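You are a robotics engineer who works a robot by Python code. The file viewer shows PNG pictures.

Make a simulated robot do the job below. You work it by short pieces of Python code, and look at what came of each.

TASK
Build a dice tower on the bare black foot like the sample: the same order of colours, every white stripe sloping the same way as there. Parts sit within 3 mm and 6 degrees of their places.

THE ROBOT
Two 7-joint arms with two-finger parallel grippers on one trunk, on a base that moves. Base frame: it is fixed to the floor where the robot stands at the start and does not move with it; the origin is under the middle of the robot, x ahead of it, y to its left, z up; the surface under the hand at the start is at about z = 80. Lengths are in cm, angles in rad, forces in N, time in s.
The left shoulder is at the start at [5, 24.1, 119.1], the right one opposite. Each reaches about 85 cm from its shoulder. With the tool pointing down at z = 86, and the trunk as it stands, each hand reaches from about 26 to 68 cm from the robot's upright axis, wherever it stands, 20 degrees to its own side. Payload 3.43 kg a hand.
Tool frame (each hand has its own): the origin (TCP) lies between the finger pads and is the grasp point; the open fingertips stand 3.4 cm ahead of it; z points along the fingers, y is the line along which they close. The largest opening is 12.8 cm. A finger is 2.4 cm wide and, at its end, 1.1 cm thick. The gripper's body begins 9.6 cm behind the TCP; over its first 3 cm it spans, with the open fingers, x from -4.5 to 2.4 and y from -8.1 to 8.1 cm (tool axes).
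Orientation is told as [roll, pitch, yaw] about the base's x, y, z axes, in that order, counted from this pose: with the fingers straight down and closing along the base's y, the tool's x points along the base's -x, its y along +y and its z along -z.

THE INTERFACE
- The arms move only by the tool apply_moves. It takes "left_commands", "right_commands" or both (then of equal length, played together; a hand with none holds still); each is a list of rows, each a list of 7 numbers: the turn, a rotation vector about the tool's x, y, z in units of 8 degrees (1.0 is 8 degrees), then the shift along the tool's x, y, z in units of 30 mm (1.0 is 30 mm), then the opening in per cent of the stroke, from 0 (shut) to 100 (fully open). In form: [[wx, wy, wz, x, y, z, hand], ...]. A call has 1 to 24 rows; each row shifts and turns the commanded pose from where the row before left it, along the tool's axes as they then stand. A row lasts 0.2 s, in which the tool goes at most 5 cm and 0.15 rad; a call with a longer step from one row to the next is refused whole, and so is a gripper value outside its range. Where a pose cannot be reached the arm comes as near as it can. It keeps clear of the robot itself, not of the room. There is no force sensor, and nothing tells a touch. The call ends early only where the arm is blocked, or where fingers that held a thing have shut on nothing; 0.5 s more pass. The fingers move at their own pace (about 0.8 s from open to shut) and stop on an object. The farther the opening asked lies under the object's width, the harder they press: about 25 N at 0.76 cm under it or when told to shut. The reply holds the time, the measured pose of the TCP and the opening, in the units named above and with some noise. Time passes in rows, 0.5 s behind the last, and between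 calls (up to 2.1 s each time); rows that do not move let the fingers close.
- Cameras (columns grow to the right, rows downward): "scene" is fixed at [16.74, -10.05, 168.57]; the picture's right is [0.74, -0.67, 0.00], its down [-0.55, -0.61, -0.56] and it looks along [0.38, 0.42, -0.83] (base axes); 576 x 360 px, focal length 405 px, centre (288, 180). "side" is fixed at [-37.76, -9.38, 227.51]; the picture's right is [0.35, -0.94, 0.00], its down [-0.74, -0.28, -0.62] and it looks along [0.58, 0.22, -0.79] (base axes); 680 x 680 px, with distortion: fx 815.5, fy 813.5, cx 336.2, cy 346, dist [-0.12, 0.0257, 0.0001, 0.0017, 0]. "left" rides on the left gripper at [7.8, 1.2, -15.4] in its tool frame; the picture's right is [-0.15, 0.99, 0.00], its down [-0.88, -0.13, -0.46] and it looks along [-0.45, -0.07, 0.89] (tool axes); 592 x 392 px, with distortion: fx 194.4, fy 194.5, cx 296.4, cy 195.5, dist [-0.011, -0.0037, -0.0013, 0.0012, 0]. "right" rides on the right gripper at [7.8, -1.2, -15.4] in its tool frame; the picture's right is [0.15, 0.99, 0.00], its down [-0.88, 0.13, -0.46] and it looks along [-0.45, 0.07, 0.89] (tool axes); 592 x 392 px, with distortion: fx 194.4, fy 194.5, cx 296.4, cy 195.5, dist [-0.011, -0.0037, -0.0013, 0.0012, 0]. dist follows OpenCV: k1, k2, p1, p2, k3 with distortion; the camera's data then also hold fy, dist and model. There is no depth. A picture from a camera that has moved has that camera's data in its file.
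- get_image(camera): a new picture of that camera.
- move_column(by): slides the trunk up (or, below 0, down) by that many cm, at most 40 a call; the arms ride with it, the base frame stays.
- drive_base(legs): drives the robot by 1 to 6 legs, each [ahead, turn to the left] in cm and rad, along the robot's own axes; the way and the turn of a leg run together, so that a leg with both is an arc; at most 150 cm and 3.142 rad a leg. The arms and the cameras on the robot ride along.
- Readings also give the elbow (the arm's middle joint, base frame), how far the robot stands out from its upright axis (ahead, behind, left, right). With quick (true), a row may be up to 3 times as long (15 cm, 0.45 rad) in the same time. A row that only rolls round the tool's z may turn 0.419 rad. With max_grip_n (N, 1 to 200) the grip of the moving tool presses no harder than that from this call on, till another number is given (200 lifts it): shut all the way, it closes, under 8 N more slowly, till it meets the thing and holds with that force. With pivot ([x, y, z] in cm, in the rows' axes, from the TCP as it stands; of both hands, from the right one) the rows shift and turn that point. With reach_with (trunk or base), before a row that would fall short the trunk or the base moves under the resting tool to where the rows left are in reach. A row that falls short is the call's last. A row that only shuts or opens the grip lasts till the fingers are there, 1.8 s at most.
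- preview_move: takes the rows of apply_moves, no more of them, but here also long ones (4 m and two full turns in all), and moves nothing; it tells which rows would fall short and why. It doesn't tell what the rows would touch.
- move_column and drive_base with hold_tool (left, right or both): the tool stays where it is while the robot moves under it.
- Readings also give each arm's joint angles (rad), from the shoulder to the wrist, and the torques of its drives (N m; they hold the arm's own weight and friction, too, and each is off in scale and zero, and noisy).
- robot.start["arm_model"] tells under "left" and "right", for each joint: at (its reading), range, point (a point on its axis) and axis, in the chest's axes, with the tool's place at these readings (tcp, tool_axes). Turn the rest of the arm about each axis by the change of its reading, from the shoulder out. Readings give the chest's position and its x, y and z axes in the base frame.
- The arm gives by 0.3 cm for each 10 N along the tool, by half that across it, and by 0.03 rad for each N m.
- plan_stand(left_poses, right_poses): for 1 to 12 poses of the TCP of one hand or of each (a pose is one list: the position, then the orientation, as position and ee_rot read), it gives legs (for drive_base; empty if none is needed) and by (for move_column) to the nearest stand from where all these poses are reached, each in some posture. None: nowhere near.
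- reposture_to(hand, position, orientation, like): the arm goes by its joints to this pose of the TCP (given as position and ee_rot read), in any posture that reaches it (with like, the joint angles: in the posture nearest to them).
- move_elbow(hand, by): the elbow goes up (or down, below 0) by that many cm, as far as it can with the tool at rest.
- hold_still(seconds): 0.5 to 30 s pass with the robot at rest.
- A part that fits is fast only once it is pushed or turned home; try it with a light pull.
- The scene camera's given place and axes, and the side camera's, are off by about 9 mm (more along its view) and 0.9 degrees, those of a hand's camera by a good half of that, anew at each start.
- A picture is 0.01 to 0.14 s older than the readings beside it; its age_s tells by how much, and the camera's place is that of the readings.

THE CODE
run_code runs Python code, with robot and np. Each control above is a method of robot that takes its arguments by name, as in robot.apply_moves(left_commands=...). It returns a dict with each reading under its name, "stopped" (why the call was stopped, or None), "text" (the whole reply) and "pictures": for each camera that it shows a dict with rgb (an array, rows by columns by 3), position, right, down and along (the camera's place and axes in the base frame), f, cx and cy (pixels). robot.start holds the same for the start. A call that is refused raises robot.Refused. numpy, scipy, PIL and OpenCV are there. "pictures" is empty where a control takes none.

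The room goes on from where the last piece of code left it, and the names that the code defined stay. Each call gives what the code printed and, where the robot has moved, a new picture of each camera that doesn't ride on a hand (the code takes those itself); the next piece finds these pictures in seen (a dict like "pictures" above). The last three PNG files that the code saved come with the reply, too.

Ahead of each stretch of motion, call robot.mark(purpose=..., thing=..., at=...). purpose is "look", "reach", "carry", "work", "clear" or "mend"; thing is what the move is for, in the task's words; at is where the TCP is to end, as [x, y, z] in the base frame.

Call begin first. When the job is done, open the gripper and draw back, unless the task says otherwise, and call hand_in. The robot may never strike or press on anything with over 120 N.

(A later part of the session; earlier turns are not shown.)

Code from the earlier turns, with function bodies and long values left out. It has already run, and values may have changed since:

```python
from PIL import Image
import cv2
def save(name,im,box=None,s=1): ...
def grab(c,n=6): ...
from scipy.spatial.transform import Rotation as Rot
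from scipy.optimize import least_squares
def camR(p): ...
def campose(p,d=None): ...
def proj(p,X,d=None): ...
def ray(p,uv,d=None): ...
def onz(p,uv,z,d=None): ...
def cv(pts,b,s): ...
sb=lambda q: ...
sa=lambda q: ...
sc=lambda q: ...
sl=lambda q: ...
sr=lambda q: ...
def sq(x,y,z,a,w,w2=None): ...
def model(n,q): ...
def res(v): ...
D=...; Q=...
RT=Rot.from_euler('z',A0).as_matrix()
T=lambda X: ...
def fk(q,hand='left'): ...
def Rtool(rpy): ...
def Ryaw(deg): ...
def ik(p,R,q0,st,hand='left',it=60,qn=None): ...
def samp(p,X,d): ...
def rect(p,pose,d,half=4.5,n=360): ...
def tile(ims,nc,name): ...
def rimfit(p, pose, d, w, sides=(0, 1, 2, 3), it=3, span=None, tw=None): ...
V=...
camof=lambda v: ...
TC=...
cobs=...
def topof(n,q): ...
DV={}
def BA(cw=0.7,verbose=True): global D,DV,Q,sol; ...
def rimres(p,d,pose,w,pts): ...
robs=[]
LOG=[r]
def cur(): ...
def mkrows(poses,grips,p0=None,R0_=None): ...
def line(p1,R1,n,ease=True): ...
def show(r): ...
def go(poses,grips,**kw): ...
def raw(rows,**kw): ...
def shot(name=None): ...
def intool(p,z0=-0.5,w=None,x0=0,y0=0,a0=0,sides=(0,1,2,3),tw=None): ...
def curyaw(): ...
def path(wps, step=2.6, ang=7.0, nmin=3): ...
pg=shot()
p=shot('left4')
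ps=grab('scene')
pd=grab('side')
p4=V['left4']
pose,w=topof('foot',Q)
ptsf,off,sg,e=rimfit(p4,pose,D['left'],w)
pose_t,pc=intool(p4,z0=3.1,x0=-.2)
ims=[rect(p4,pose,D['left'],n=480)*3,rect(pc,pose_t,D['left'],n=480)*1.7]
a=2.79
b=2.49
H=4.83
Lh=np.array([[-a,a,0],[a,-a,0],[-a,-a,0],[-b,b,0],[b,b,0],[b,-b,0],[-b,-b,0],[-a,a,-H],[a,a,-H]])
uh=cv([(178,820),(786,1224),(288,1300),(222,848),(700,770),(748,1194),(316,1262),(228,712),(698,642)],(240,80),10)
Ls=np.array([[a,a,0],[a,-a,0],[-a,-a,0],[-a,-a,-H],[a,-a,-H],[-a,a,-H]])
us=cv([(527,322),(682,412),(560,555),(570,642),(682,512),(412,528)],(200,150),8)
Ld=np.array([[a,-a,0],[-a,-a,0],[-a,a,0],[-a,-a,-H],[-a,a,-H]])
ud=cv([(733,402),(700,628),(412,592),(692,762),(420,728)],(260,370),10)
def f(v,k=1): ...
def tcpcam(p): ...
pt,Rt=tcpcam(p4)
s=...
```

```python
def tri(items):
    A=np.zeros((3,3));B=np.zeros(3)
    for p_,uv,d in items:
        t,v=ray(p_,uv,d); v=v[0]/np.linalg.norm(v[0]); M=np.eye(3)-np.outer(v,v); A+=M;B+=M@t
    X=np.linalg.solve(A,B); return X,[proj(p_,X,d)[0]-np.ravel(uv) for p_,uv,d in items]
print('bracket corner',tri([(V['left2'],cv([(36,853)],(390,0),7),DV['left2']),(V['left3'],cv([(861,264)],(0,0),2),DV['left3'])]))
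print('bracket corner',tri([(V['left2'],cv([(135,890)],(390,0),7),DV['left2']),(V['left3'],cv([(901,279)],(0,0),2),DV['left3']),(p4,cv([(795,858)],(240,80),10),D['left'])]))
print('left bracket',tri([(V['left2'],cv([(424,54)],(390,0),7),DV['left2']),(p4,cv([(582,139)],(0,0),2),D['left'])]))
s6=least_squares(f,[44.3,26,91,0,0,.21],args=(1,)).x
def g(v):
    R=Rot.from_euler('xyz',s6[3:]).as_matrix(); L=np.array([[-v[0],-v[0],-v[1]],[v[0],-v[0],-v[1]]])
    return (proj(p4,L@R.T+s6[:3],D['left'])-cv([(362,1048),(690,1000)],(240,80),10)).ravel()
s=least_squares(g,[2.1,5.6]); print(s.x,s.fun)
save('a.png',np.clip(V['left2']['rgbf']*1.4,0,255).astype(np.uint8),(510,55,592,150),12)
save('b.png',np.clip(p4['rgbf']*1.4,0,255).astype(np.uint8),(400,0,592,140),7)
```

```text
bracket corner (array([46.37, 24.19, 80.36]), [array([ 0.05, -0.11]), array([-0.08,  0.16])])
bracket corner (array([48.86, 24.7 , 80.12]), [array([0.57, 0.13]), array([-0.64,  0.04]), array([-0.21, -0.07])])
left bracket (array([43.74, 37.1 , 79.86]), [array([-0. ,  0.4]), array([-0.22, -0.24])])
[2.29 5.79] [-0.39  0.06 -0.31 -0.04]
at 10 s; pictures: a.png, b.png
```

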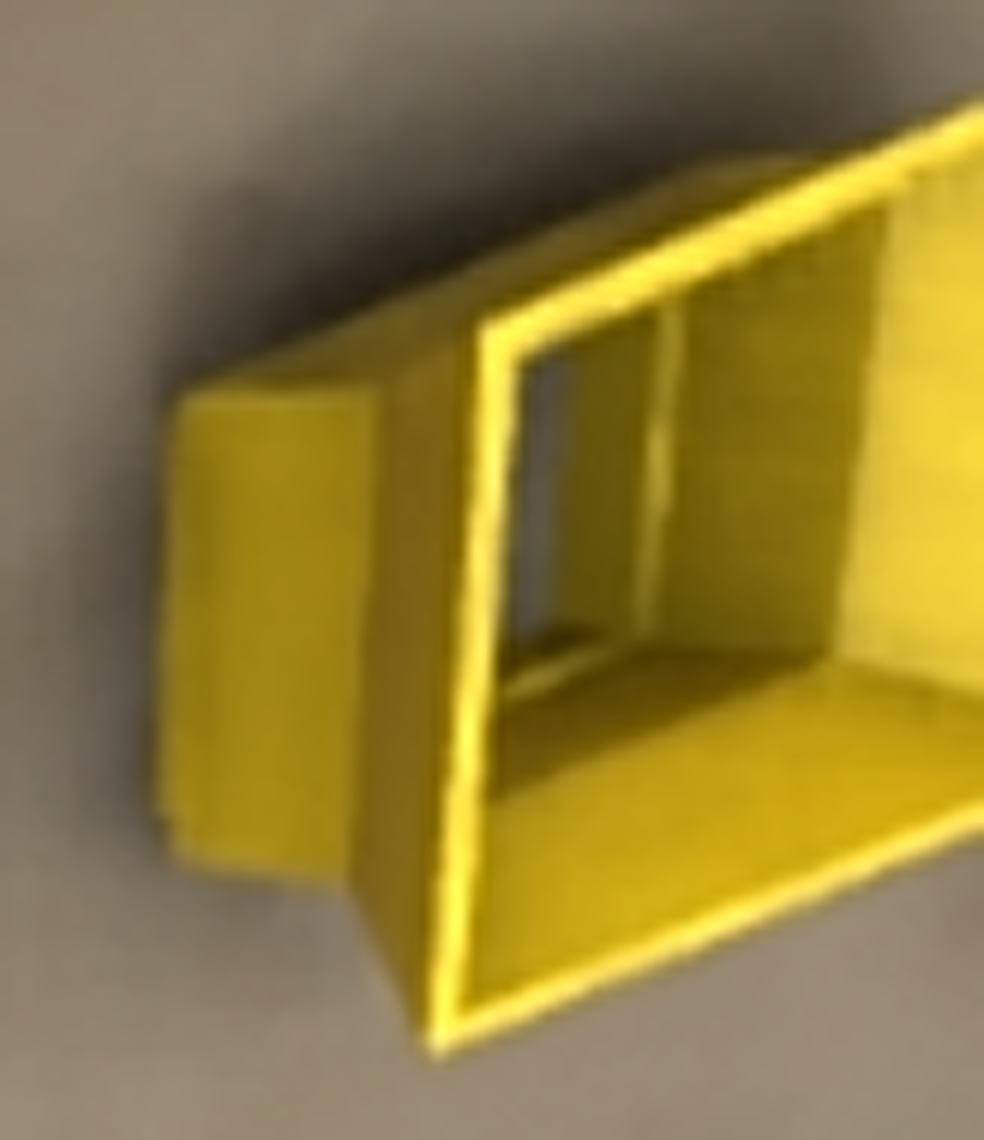

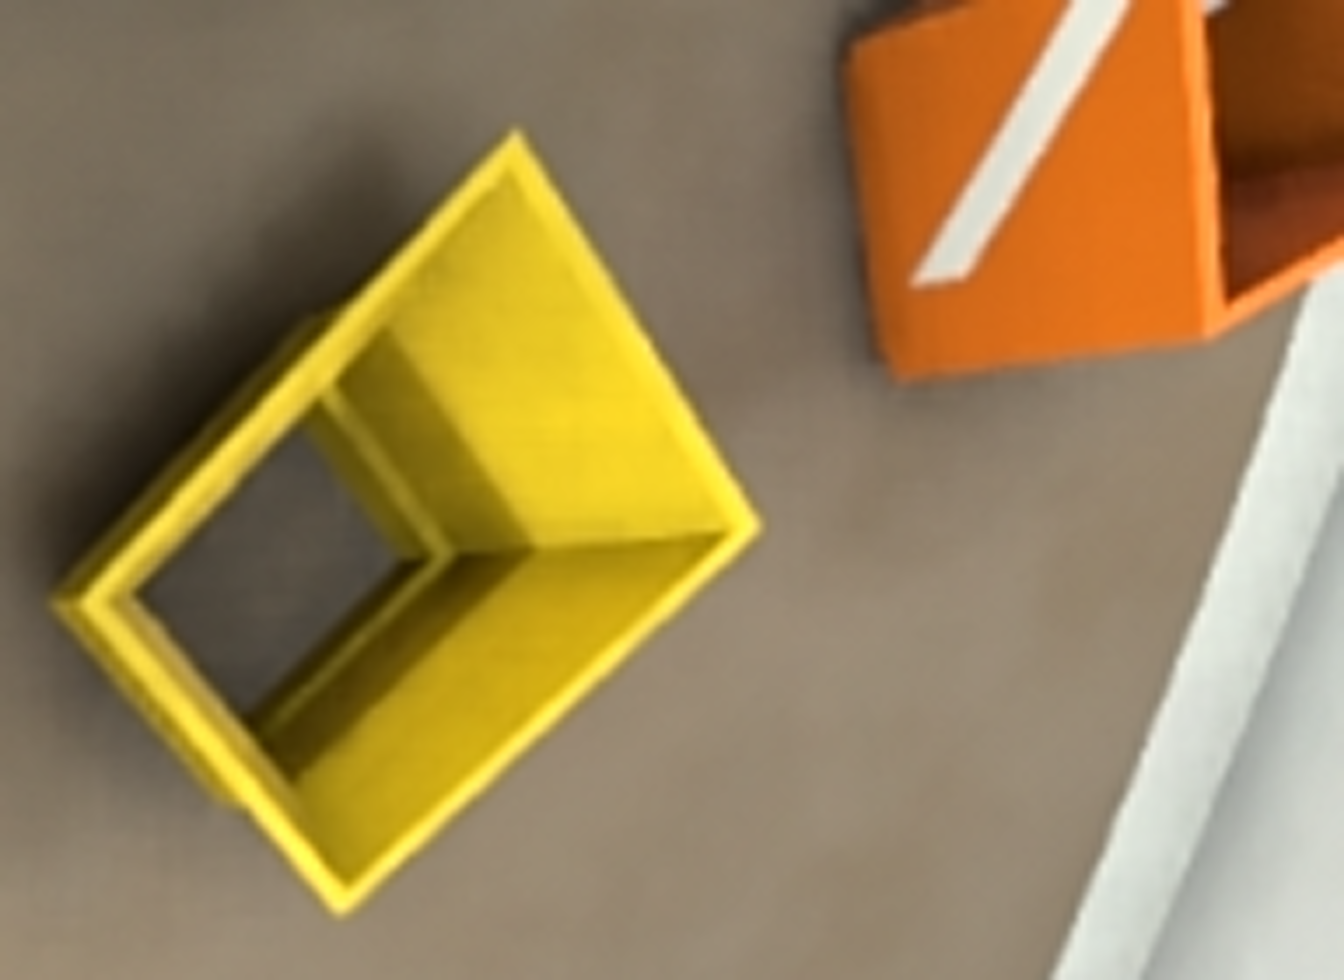

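```python
TC['position']=np.array([7.8,1.2,-15.4])
def fixpose(p,pos,rpy):
    p.setdefault('pos_given',np.array(p['position'])); 
    if 'R_given' not in p: p['R_given']=camR(p)
    Rt=Rot.from_matrix([Rtool(rpy),p['R_given']@camR(TC).T]).mean().as_matrix()
    Rc=Rt@camR(TC); p['right'],p['down'],p['along']=Rc.T; p['position']=np.array(pos)+Rt@TC['position']; p['tcp']=np.array(pos); p['Rt']=Rt
robs.append(('left4','foot',ptsf))
cobs.append(('left4','yellow',cv([(517,128),(764,525),(342,918),(75,598)],(400,0),7)))
cobs.append(('left4','orange',cv([(1205,340)],(400,0),7))); cobs.append(('left4','orange_b',cv([(895,382),(852,45)],(400,0),7)))
BA(cw=1.0); print(sol.cost)
fixpose(V['left'],robot.start['left_position'],robot.start['left_ee_rot']); fixpose(V['left1'],[38.96,25.95,110.23],[0.002,-0.001,-0.247])
for v in ['left2','left3','left4']: fixpose(V[v],V[v]['rd']['left_position'],V[v]['rd']['left_ee_rot'])
BA(cw=1.0); print(sol.cost)
for v in V:
    if camof(v)=='left': print(v,(DV[v]-D['left'])*[1,1,1,1000,1000,1000])
for k in (1,0):
    s=least_squares(f,[44.3,26,91,0,0,.21],args=(k,)); print(s.x[:3],np.degrees(s.x[3:]),'in tool',p4['Rt'].T@(s.x[:3]-p4['tcp']),'\n',s.fun)
```

```text
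z0 80.25(0.153); h 4.82(0.029); w 5.57(0.014); zf 85.94(0.146); hy 4.03(0.097); wy 7.80(0.060); purplex 31.66(0.098); purpley 53.79(0.088); purplea -6.31(0.006); redx 30.91(0.078); redy 44.12(0.065); reda 10.32(0.005); footx 46.11(0.061); footy 31.91(0.052); foota 12.21(0.004); tealx 36.55(0.051); tealy 12.73(0.059); teala 37.50(0.005); orangex 74.01(0.139); orangey 44.92(0.122); orangea 37.28(0.009); yellowx 62.86(0.129); yellowy 37.01(0.099); yellowa 55.20(0.008); syelx 63.54(0.144); syely 55.08(0.146); syela 12.54(0.013)
scene [ 1.02  0.76 -0.18] [-0.36  0.08  0.07]
side [-0.04  0.06  0.12] [ 0.05 -0.05 -0.43]
left [ 0.67 -0.2  -0.34] [-0.01  0.16  0.45]
right [-0.07  0.28  0.72] [-0.39 -0.6  -0.24]
finger [1.1  3.38] rms 0.9190560435697014
131.58330243022777
z0 80.28(0.161); h 4.83(0.029); w 5.58(0.014); zf 85.97(0.150); hy 4.03(0.098); wy 7.83(0.061); purplex 31.54(0.094); purpley 54.00(0.081); purplea -6.17(0.005); redx 30.82(0.074); redy 44.33(0.062); reda 10.48(0.005); footx 46.06(0.064); footy 32.15(0.050); foota 12.38(0.004); tealx 36.54(0.045); tealy 12.92(0.058); teala 37.62(0.004); orangex 73.99(0.148); orangey 45.26(0.114); orangea 37.49(0.009); yellowx 62.86(0.137); yellowy 37.31(0.094); yellowa 55.38(0.008); syelx 63.45(0.147); syely 55.40(0.139); syela 12.69(0.013)
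scene [ 0.86  0.64 -0.24] [-0.33  0.05 -0.08]
side [-0.09  0.17 -0.02] [ 0.12 -0.13 -0.55]
left [ 0.66 -0.26 -0.35] [-0.15  0.2   0.36]
right [0.05 0.29 0.69] [-0.44 -0.49 -0.36]
finger [1.1  3.39] rms 0.9346992310610951
130.83311748321879
left [-0.02 -0.02  0.01  0.06  0.04  0.51]
left1 [ 0.02  0.01 -0.01  0.05  0.73 -0.31]
left2 [-0.    0.01  0.03 -1.17  0.11 -3.05]
left3 [ 0.   -0.05 -0.26  1.99 -0.54  2.97]
left4 [ 0.02  0.01  0.02 -0.25 -0.09  0.09]
[44.34 26.09 90.39] [-0.9   1.78 12.14] in tool [-0.01  0.04  3.44] 
 [ 0.38  0.2  -0.22  0.08  0.75 -0.43 -0.43 -0.2   0.49  0.15  0.67  1.13  0.02  0.72  0.89 -0.27 -1.15 -0.25 -0.4  -0.42 -0.07  0.44  0.05  0.01
 -0.56 -0.07 -0.08 -0.85  0.03  1.67 -0.15  0.21 -1.35  0.24 -0.3   0.26 -0.21  0.25 -0.13  0.1 ]
[44.32 26.1  90.35] [-1.19  1.65 12.2 ] in tool [-0.01  0.01  3.48] 
 [ 0.22  0.01 -0.4  -0.07  0.61 -0.59 -0.6  -0.39  0.2  -0.05  0.48  0.98 -0.12  0.55  0.87 -0.22 -1.27 -0.21 -0.   -0.   -0.    0.   -0.    0.
 -0.    0.   -0.   -0.    0.    0.   -0.    0.   -0.    0.   -0.    0.   -0.    0.   -0.    0.  ]
at 10 s; pictures: none, as the robot has not moved
```

```python
def shot(name=None):
    p=grab('left'); p['rd']=LOG[-1]; fixpose(p,LOG[-1]['left_position'],LOG[-1]['left_ee_rot'])
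    if name: V[name]=p
    return p
robot.mark(purpose='carry',thing='teal part',at=[46.1,32.15,94.2])
ps_=path([[44.4,25.8,94.7,-77.6],[44.6,26.5,95.8,-77.6],[46.1,32.14,95.7,-77.6]],step=1.3)
print(np.array([q[0] for q in ps_]))
r=go(ps_,0,max_grip_n=200)
p5=shot(); save('a.png',np.clip(p5['rgbf']*1.8,0,255).astype(np.uint8),(230,110,360,230),10)
ps=grab('scene'); save('b.png',ps['rgb'],(200,130,330,250),8)
pd=grab('side'); save('c.png',pd['rgb'],(245,360,345,460),10)
```

```text
[[44.35 25.85 94.35]
 [44.5  26.07 95.44]
 [44.76 27.06 95.8 ]
 [45.06 28.19 95.79]
 [45.36 29.32 95.78]
 [45.66 30.45 95.76]
 [45.95 31.58 95.72]
 [46.1  32.14 95.7 ]]
stopped: None | pos [46.1, 32.3, 95.52] rot [-0.004, 0.003, -1.359] w 5.5 
  q [1.314, 1.489, -1.3, 1.979, 1.559, -1.597, -0.625] tq [7.24, 2.12, 6.27, 0.05, -0.08, -0.03, 0.01] elbow uv [ 33.09  44.87 118.33] chest [-0.04, 0.06, 119.21]
at 12 s; pictures: scene, side, a.png, b.png, c.png
```

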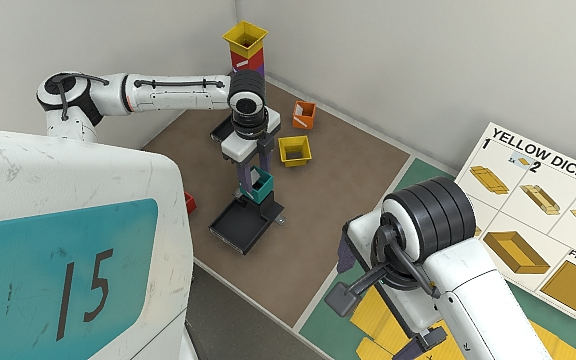

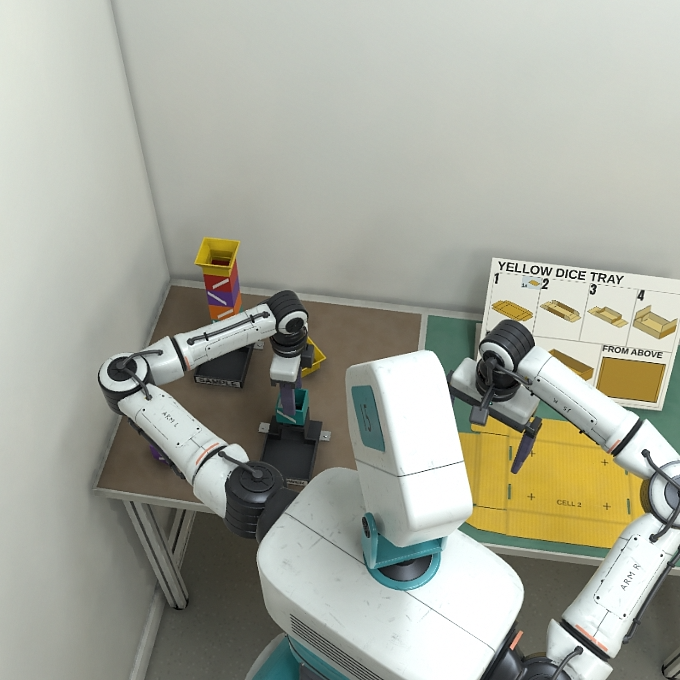

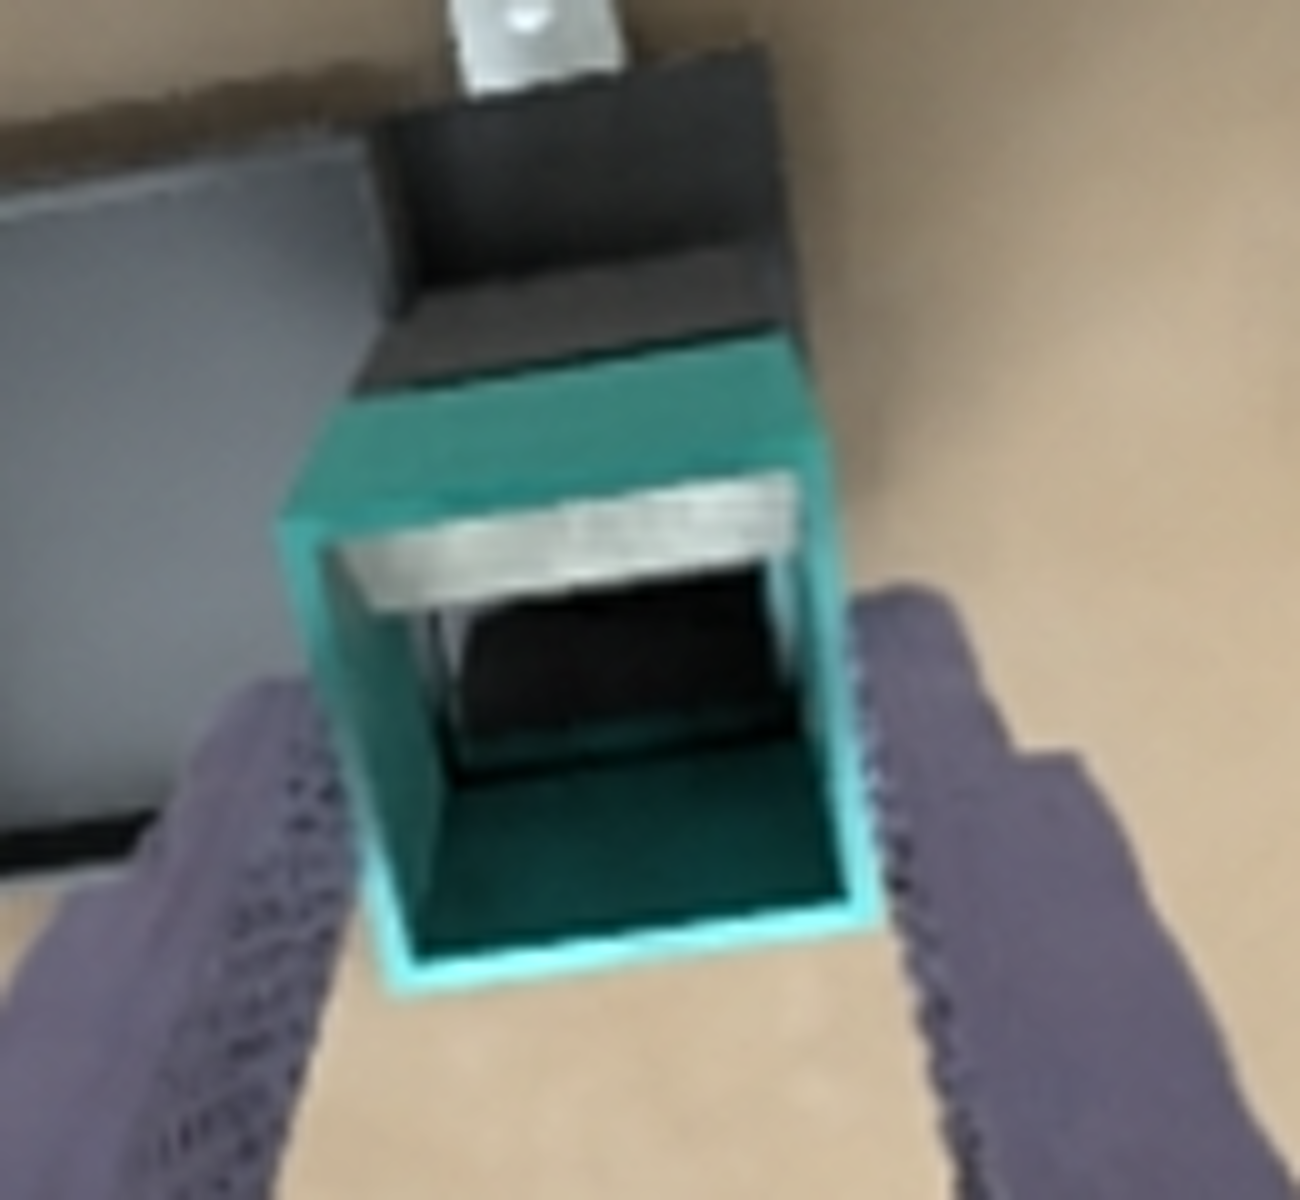

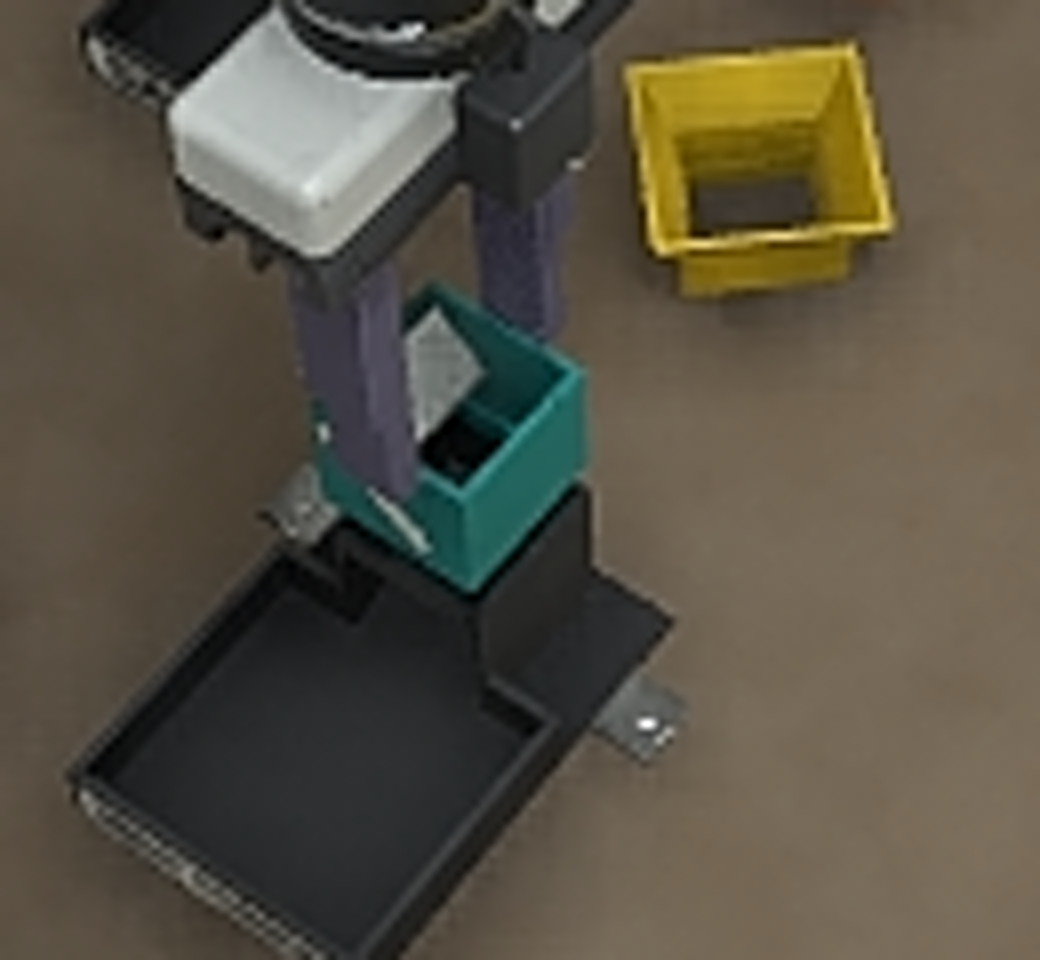

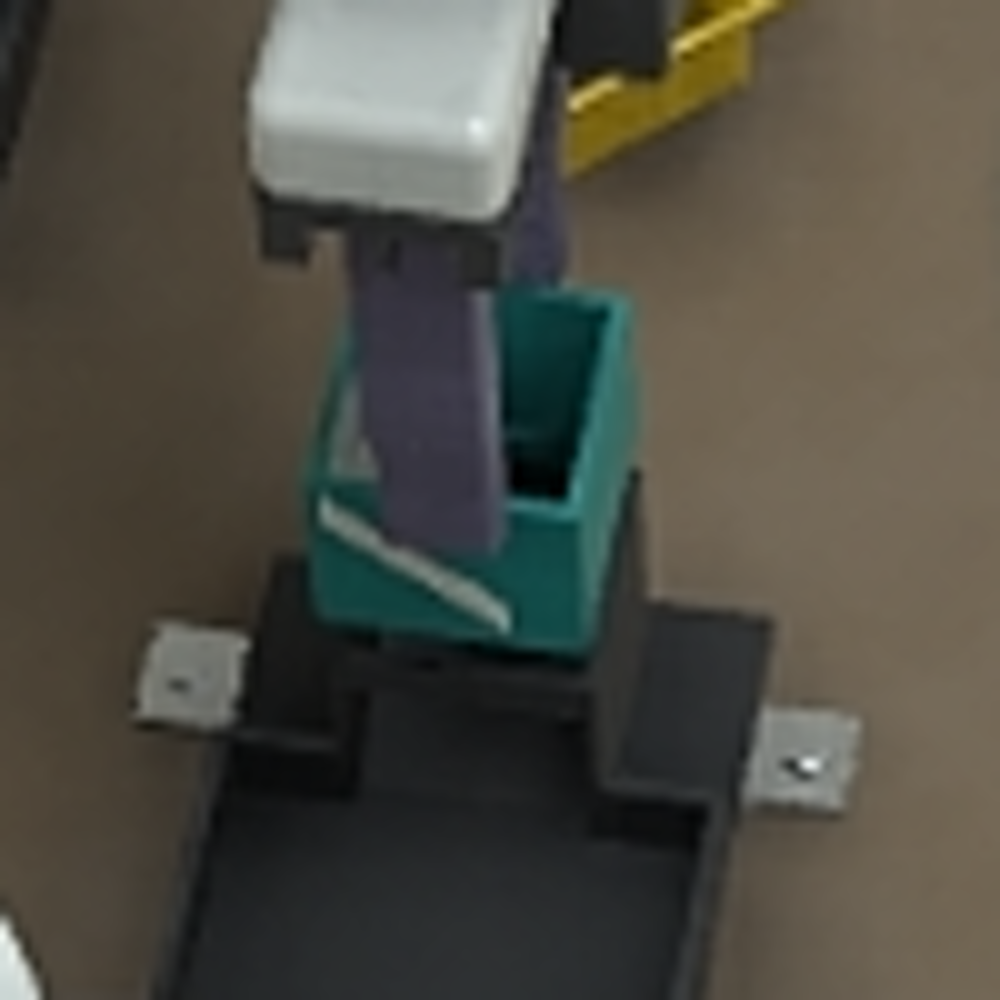

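```python
uh=cv([(275,520),(887,922),(388,998),(320,548),(800,470),(850,895),(416,962),(335,405),(795,333)],(230,110),10)
us=cv([(430,282),(587,372),(463,497),(472,594),(586,468),(318,490)],(200,130),8)
ud=cv([(632,293),(585,510),(305,482),(586,653),(316,622)],(245,360),10)
def f(v,k=1):
    R=Rot.from_euler('xyz',v[3:]).as_matrix(); X=lambda L:L@R.T+v[:3]
    return np.r_[(proj(p5,X(Lh),D['left'])-uh).ravel(),k*(proj(ps,X(Ls),D['scene'])-us).ravel(),k*(proj(pd,X(Ld),D['side'])-ud).ravel()]
F0=np.array([Q['footx'],Q['footy'],Q['zf']])
for k in (1,0):
    s=least_squares(f,[46,32,92,0,0,.21],args=(k,)); R=Rot.from_euler('xyz',s.x[3:]).as_matrix()
    print(s.x[:3],np.degrees(s.x[3:]),'in tool',p5['Rt'].T@(s.x[:3]-p5['tcp']),'plug rel foot',T(s.x[:3]+R@[0,0,-5.4]-F0),'\n',s.fun)
def overlay(p,d,polys,box,s=10,gain=1.8):
    im=cv2.resize(np.clip(p['rgbf'][box[1]:box[3],box[0]:box[2]]*gain,0,255).astype(np.uint8),None,fx=s,fy=s,interpolation=cv2.INTER_CUBIC)
    for X,col in polys:
        uv=(proj(p,X,d)-box[:2]+.5)*s
        cv2.polylines(im,[np.round(uv*16).astype(np.int32)],True,col,1,cv2.LINE_AA,4)
    return im
Image.fromarray(overlay(p5,D['left'],[(sq(*F0,Q['foota'],Q['w']),(255,0,0)),(sq(*F0[:2],80.2,Q['foota'],Q['w']),(255,255,0)),(sq(*F0[:2],87.3,Q['foota'],Q['w']),(255,255,255))],(245,120,330,200),14,2.5)).save('a.png')
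```

```text
[46.12 32.32 92.11] [-0.2   1.67 12.09] in tool [0.01 0.03 3.41] plug rel foot [[-0.06  0.14  0.74]] 
 [ 0.42  0.2  -0.17  0.05  0.89 -0.39 -0.47 -0.22  0.32 -0.08  0.59  0.81  0.13  0.56  0.28  0.12 -0.68  0.1  -0.04 -0.54 -0.58 -0.24 -0.29  0.48
 -0.44 -0.1  -0.14 -0.34  0.25  0.97 -0.44  0.46 -0.77  0.84 -0.24 -0.07 -0.23  0.28 -0.08 -0.3 ]
[46.1  32.33 92.09] [-0.03  1.43 12.01] in tool [0.02 0.01 3.43] plug rel foot [[-0.06  0.16  0.72]] 
 [ 0.27  0.07 -0.4   0.01  0.69 -0.6  -0.63 -0.34  0.15 -0.08  0.36  0.76 -0.07  0.37  0.29 -0.13 -0.66 -0.04 -0.   -0.   -0.   -0.   -0.    0.
 -0.   -0.   -0.   -0.    0.    0.   -0.    0.   -0.    0.   -0.    0.   -0.    0.   -0.   -0.  ]
at 12 s; pictures: a.png
```

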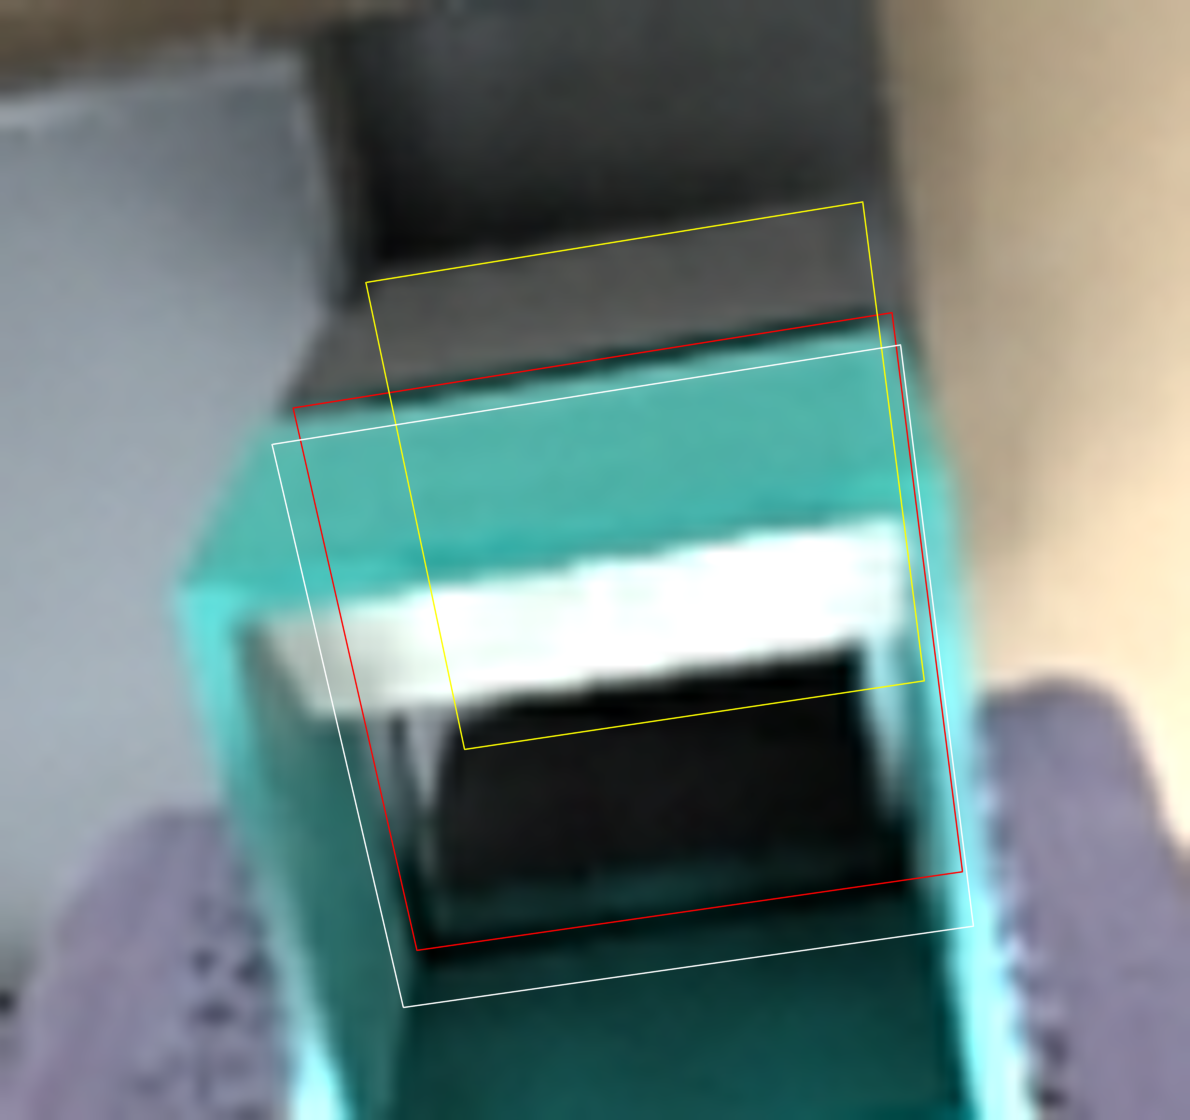

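```python
def nudge(dw,n=1,dyaw=0,grip=0,first=None,**kw):
    # world shift; the sideways part is done in the first rows
    _,R=cur(); dw=np.array(dw,float); first=n if first is None else first; rows=[]
    for i in range(n):
        d=np.r_[dw[:2]/first if i<first else [0,0],dw[2]/n]
        rows.append([0,0,(-dyaw/8/first if i<first else 0),*(R.T@d/3),grip])
    return raw(rows,**kw)
tgt=np.array([46.1,32.3,0])+RT@[0.06,-0.15,0]; print(tgt)
r=nudge([*(tgt[:2]-cur()[0][:2]),-0.45],n=1,dyaw=.25)
e=tgt[:2]-cur()[0][:2]; print(e)
r=nudge([*(e*.8),94.1-cur()[0][2]],n=5,first=1)
p6=shot(); save('a.png',np.clip(p6['rgbf']*1.8,0,255).astype(np.uint8),(230,110,360,230),10)
ps=grab('scene'); save('b.png',ps['rgb'],(200,130,330,250),8)
pd=grab('side'); save('c.png',pd['rgb'],(245,360,345,460),10)
```

```text
[46.19 32.17  0.  ]
stopped: None | pos [46.37, 32.15, 95.25] rot [-0.001, 0.002, -1.351] w 5.5 
  q [1.309, 1.484, -1.304, 1.974, 1.552, -1.588, -0.614] tq [7.25, 2.91, 6.26, 0.41, -0.04, 0.05, 0.03] elbow uv [ 33.25  44.87 118.44] chest [-0.03, 0.06, 119.21]
[-0.18  0.02]
stopped: None | pos [46.13, 32.05, 94.41] rot [0.002, 0.007, -1.349] w 5.5 
  q [1.29, 1.485, -1.314, 1.984, 1.536, -1.562, -0.606] tq [5.17, 1.92, 4.53, -0.01, -0.26, 0.26, 0.0] elbow uv [ 33.33  44.49 118.19] chest [-0.1, 0.02, 119.23]
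at 14 s; pictures: scene, side, a.png, b.png, c.png
```

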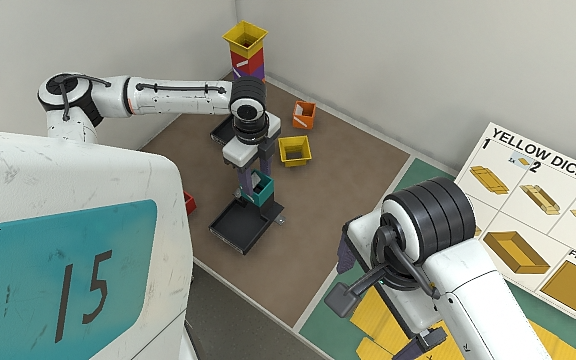

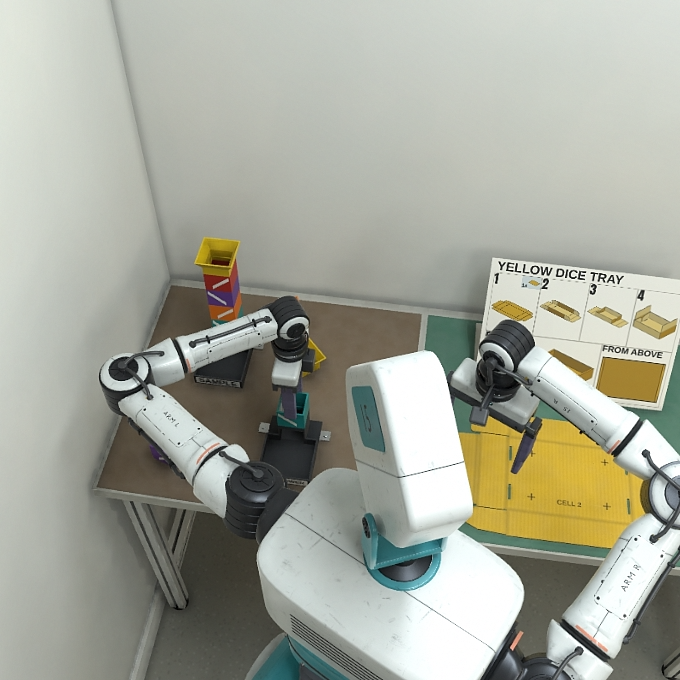

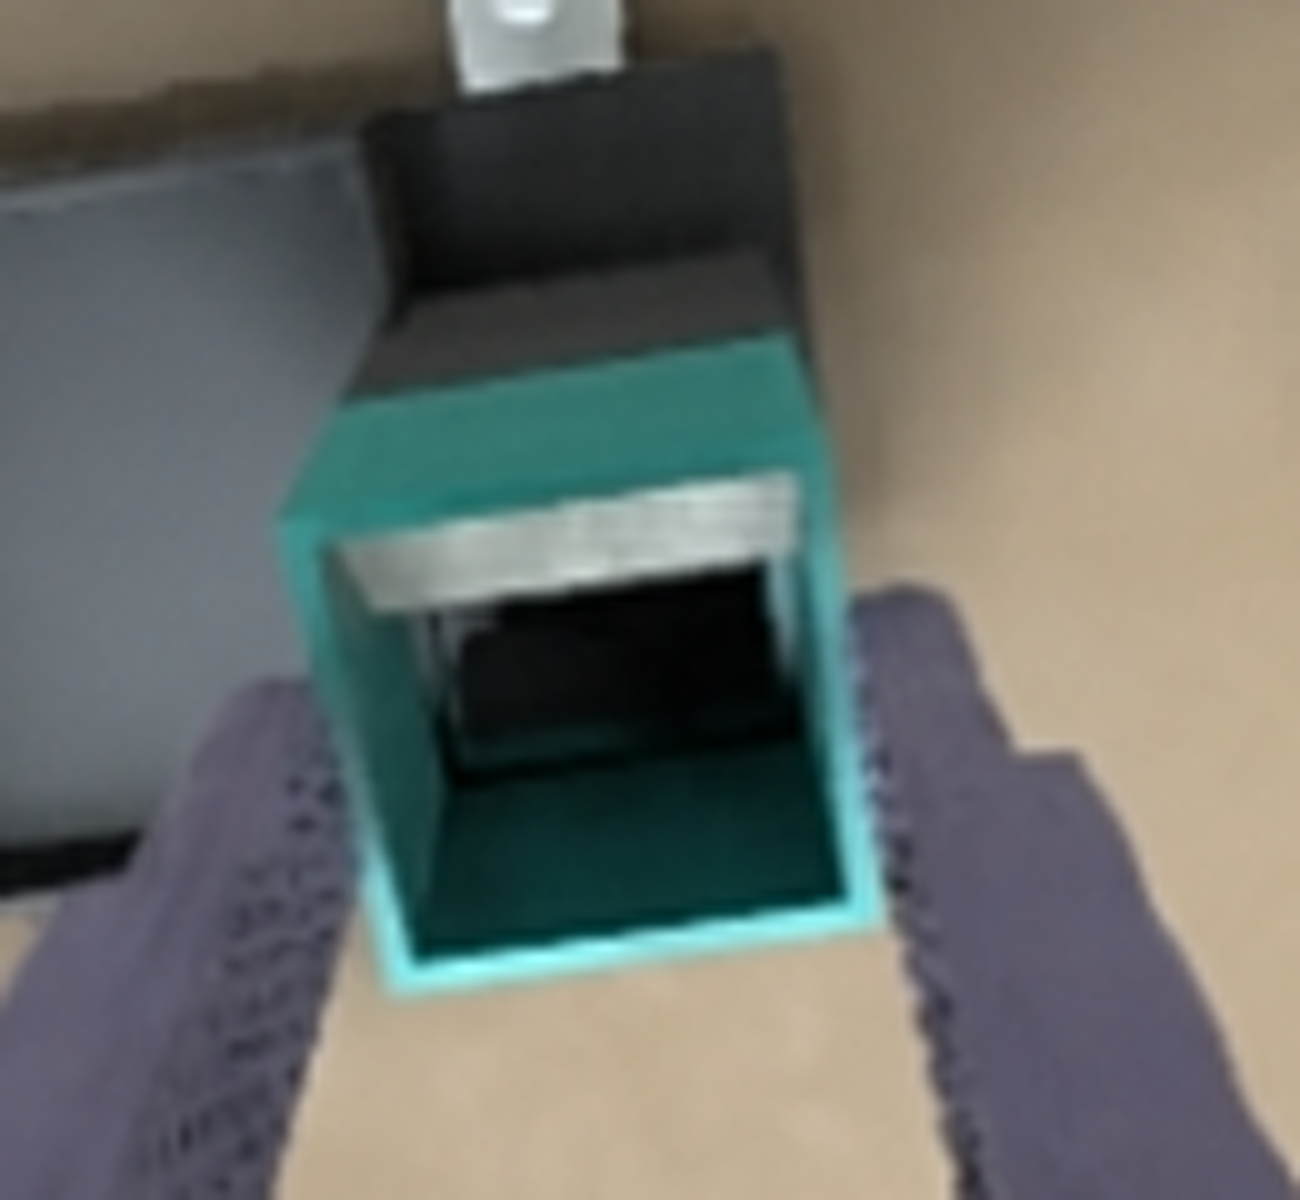

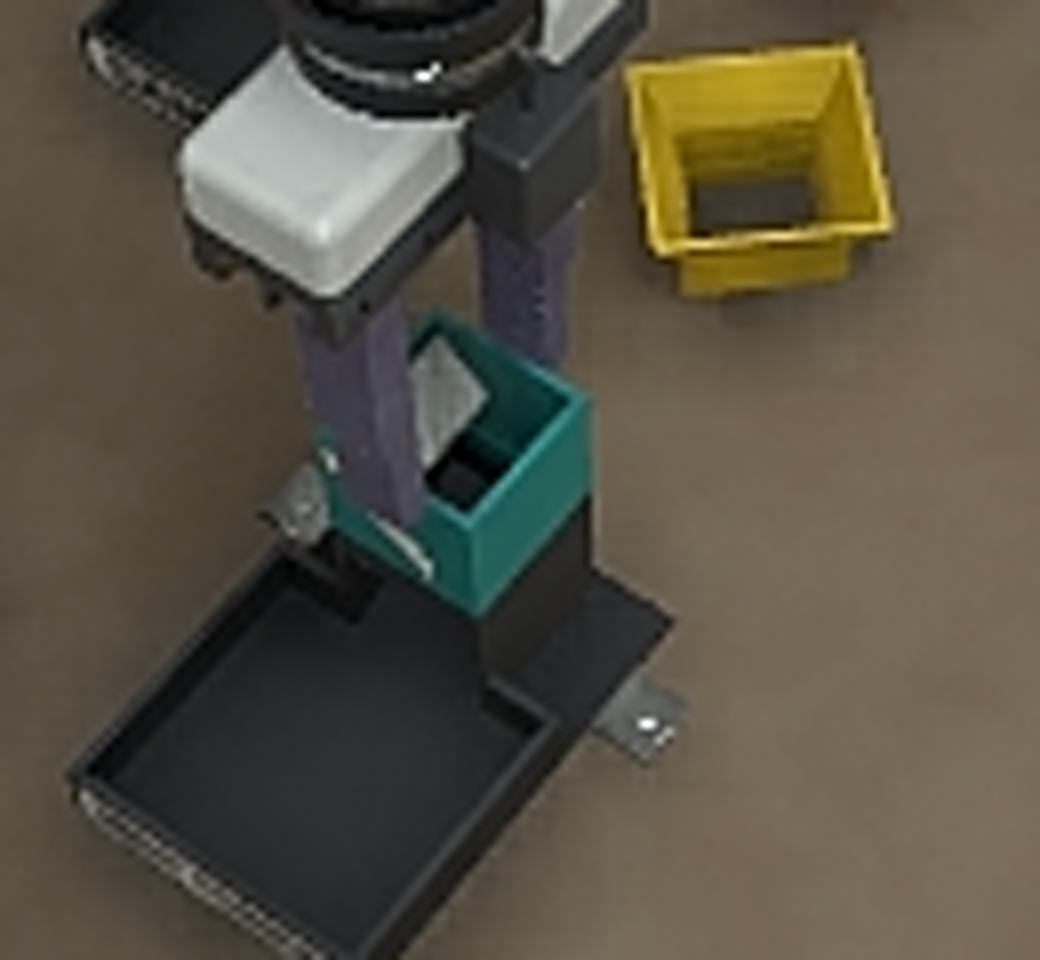

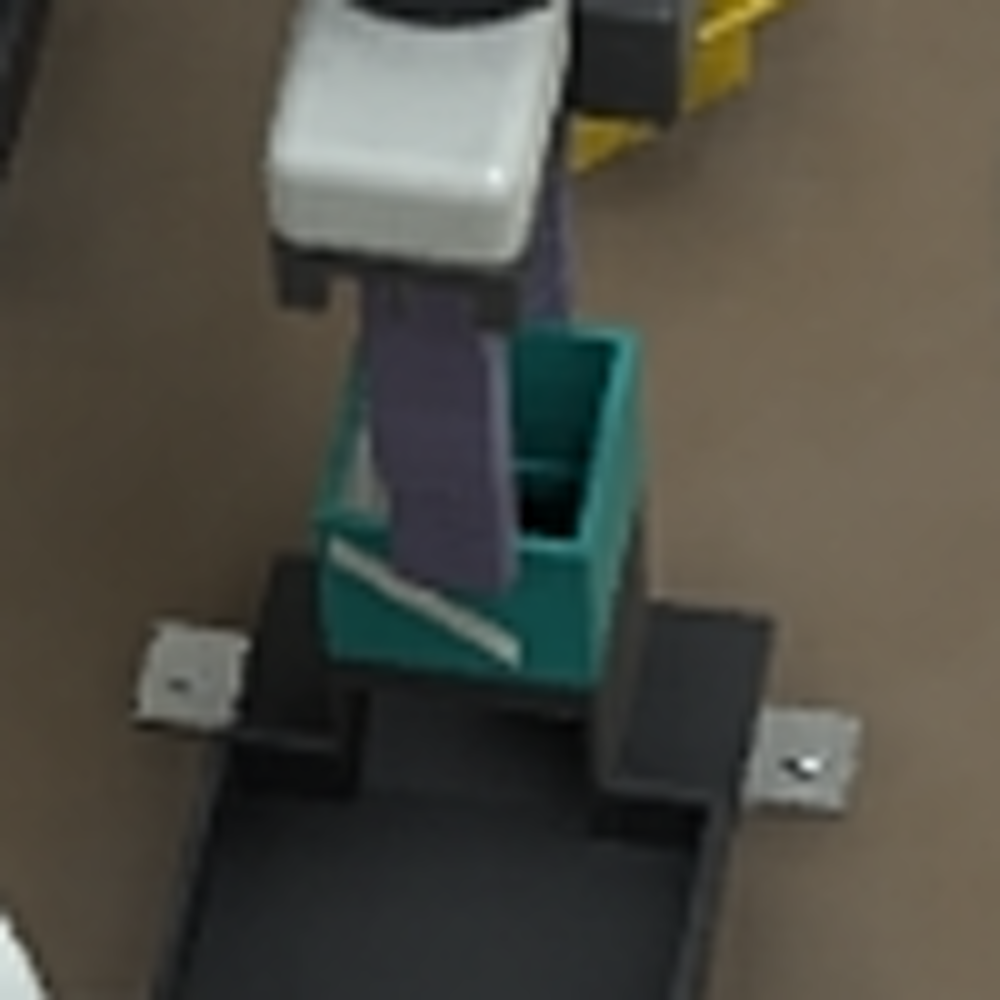

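```python
def force(r,r0):
    q=np.array(r['left_joint angles']); t,R,pts,axs=fk(q); C=np.array(r['chest axes']).T
    J=np.cross(axs,t+R@[0,0,5]-pts)/100; dt=np.array(r['left_joint torques'])-np.array(r0['left_joint torques'])
    W=np.array([1,1,1.5,1.5,4,4,4]); return C@np.linalg.lstsq(J*W[:,None],dt*W,rcond=None)[0]
rfree=LOG[-2]; print(force(LOG[-1],rfree))
robot.mark(purpose='work',thing='teal part',at=[46.1,32.1,94.1])
r=nudge([-.03,.05,-0.45],n=3); print(force(r,rfree))
p7=shot(); ps2=grab('scene')
tile([cv2.resize(np.clip(x['rgbf'][125:225,245:335]*1.8,0,255),None,fx=8,fy=8,interpolation=cv2.INTER_CUBIC) for x in (p6,p7)],2,'a.png')
tile([cv2.resize(np.clip(x['rgbf'][160:230,230:290]*1.5,0,255),None,fx=12,fy=12,interpolation=cv2.INTER_CUBIC) for x in (ps,ps2)],2,'b.png')
```

```text
[ 1.17 -0.01 -7.16]
stopped: None | pos [46.09, 32.04, 94.36] rot [0.005, 0.0, -1.35] w 5.5 
  q [1.285, 1.487, -1.314, 1.984, 1.534, -1.555, -0.607] tq [2.69, 2.61, 2.36, -0.55, -0.47, 0.38, -0.07] elbow uv [ 33.33  44.49 118.19] chest [-0.11, 0.02, 119.01]
[  1.99   0.63 -14.96]
at 15 s; pictures: scene, side, a.png, b.png
```

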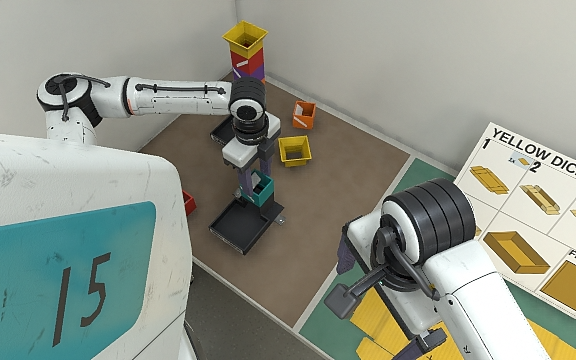

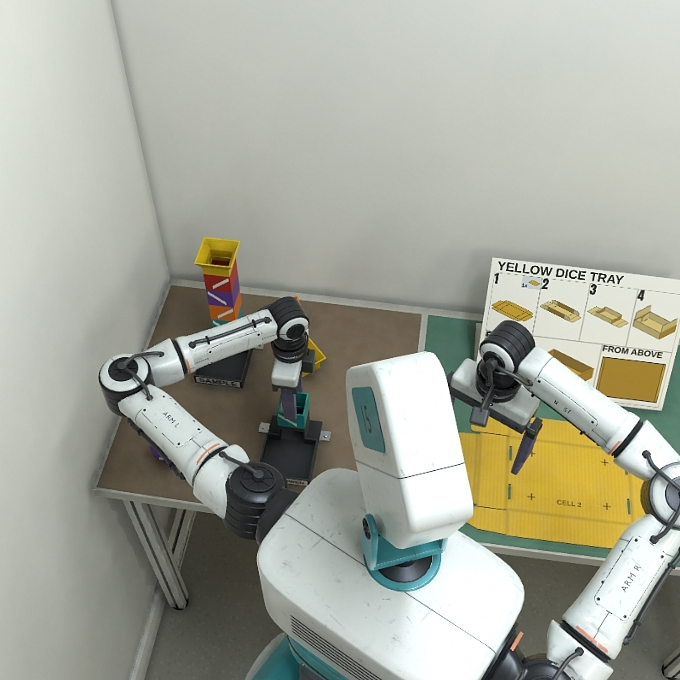

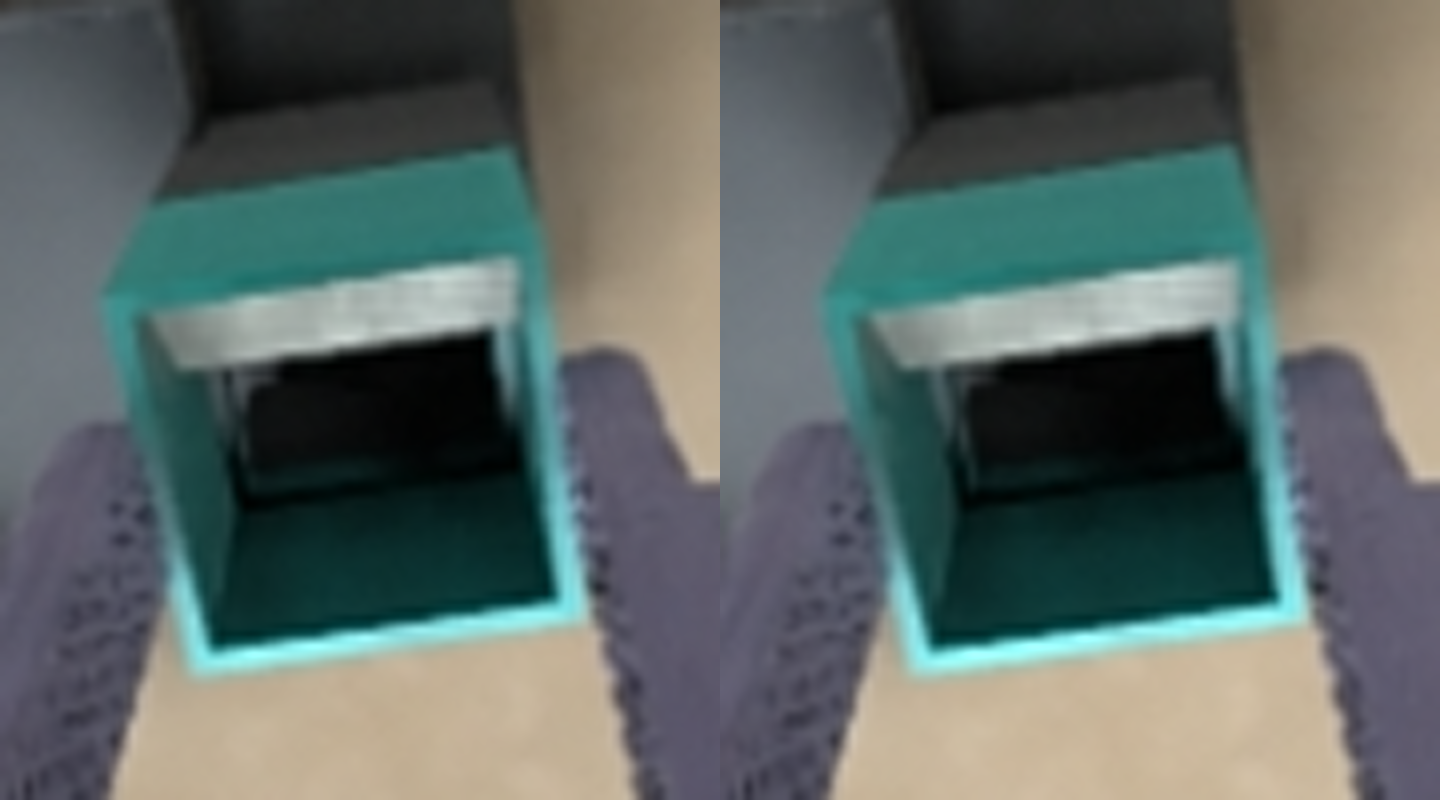

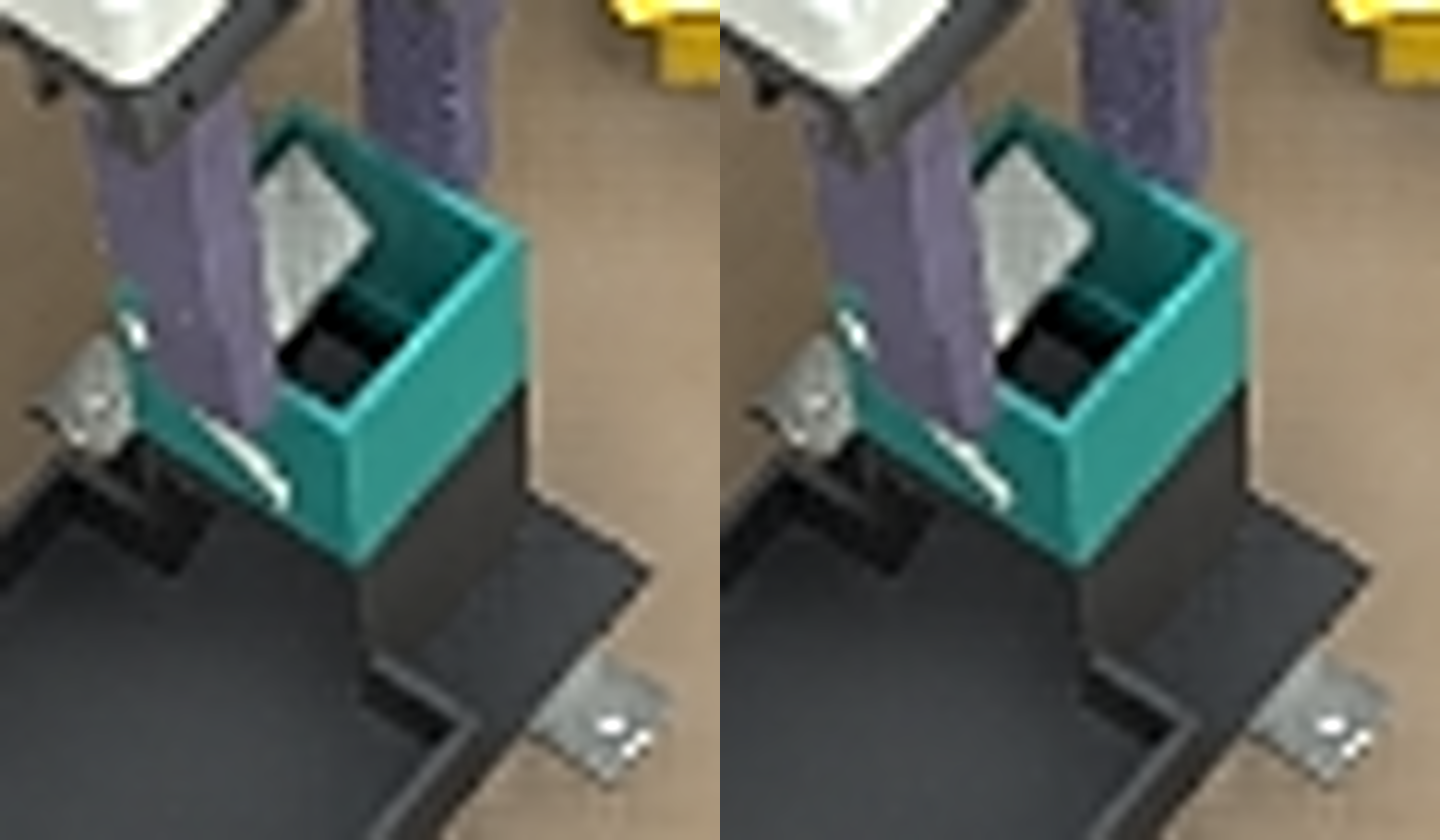

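```python
robot.mark(purpose='work',thing='teal part',at=[46.1,32.1,94.6])
r=nudge([0,0,0.85],n=3); print(force(r,rfree))
p8=shot(); ps3=grab('scene')
tile([cv2.resize(np.clip(x['rgbf'][125:225,245:335]*1.8,0,255),None,fx=8,fy=8,interpolation=cv2.INTER_CUBIC) for x in (p7,p8)],2,'a.png')
tile([cv2.resize(np.clip(x['rgbf'][160:230,230:290]*1.5,0,255),None,fx=12,fy=12,interpolation=cv2.INTER_CUBIC) for x in (ps2,ps3)],2,'b.png')
```

```text
stopped: None | pos [46.08, 32.18, 94.32] rot [-0.001, -0.002, -1.352] w 5.5 
  q [1.286, 1.491, -1.309, 1.981, 1.545, -1.56, -0.614] tq [7.71, 3.49, 6.33, -0.07, -0.3, -0.39, -0.04] elbow uv [ 33.16  44.89 118.32] chest [0.03, 0.07, 118.89]
[-0.45  1.7   1.45]
at 15 s; pictures: scene, side, a.png, b.png
```

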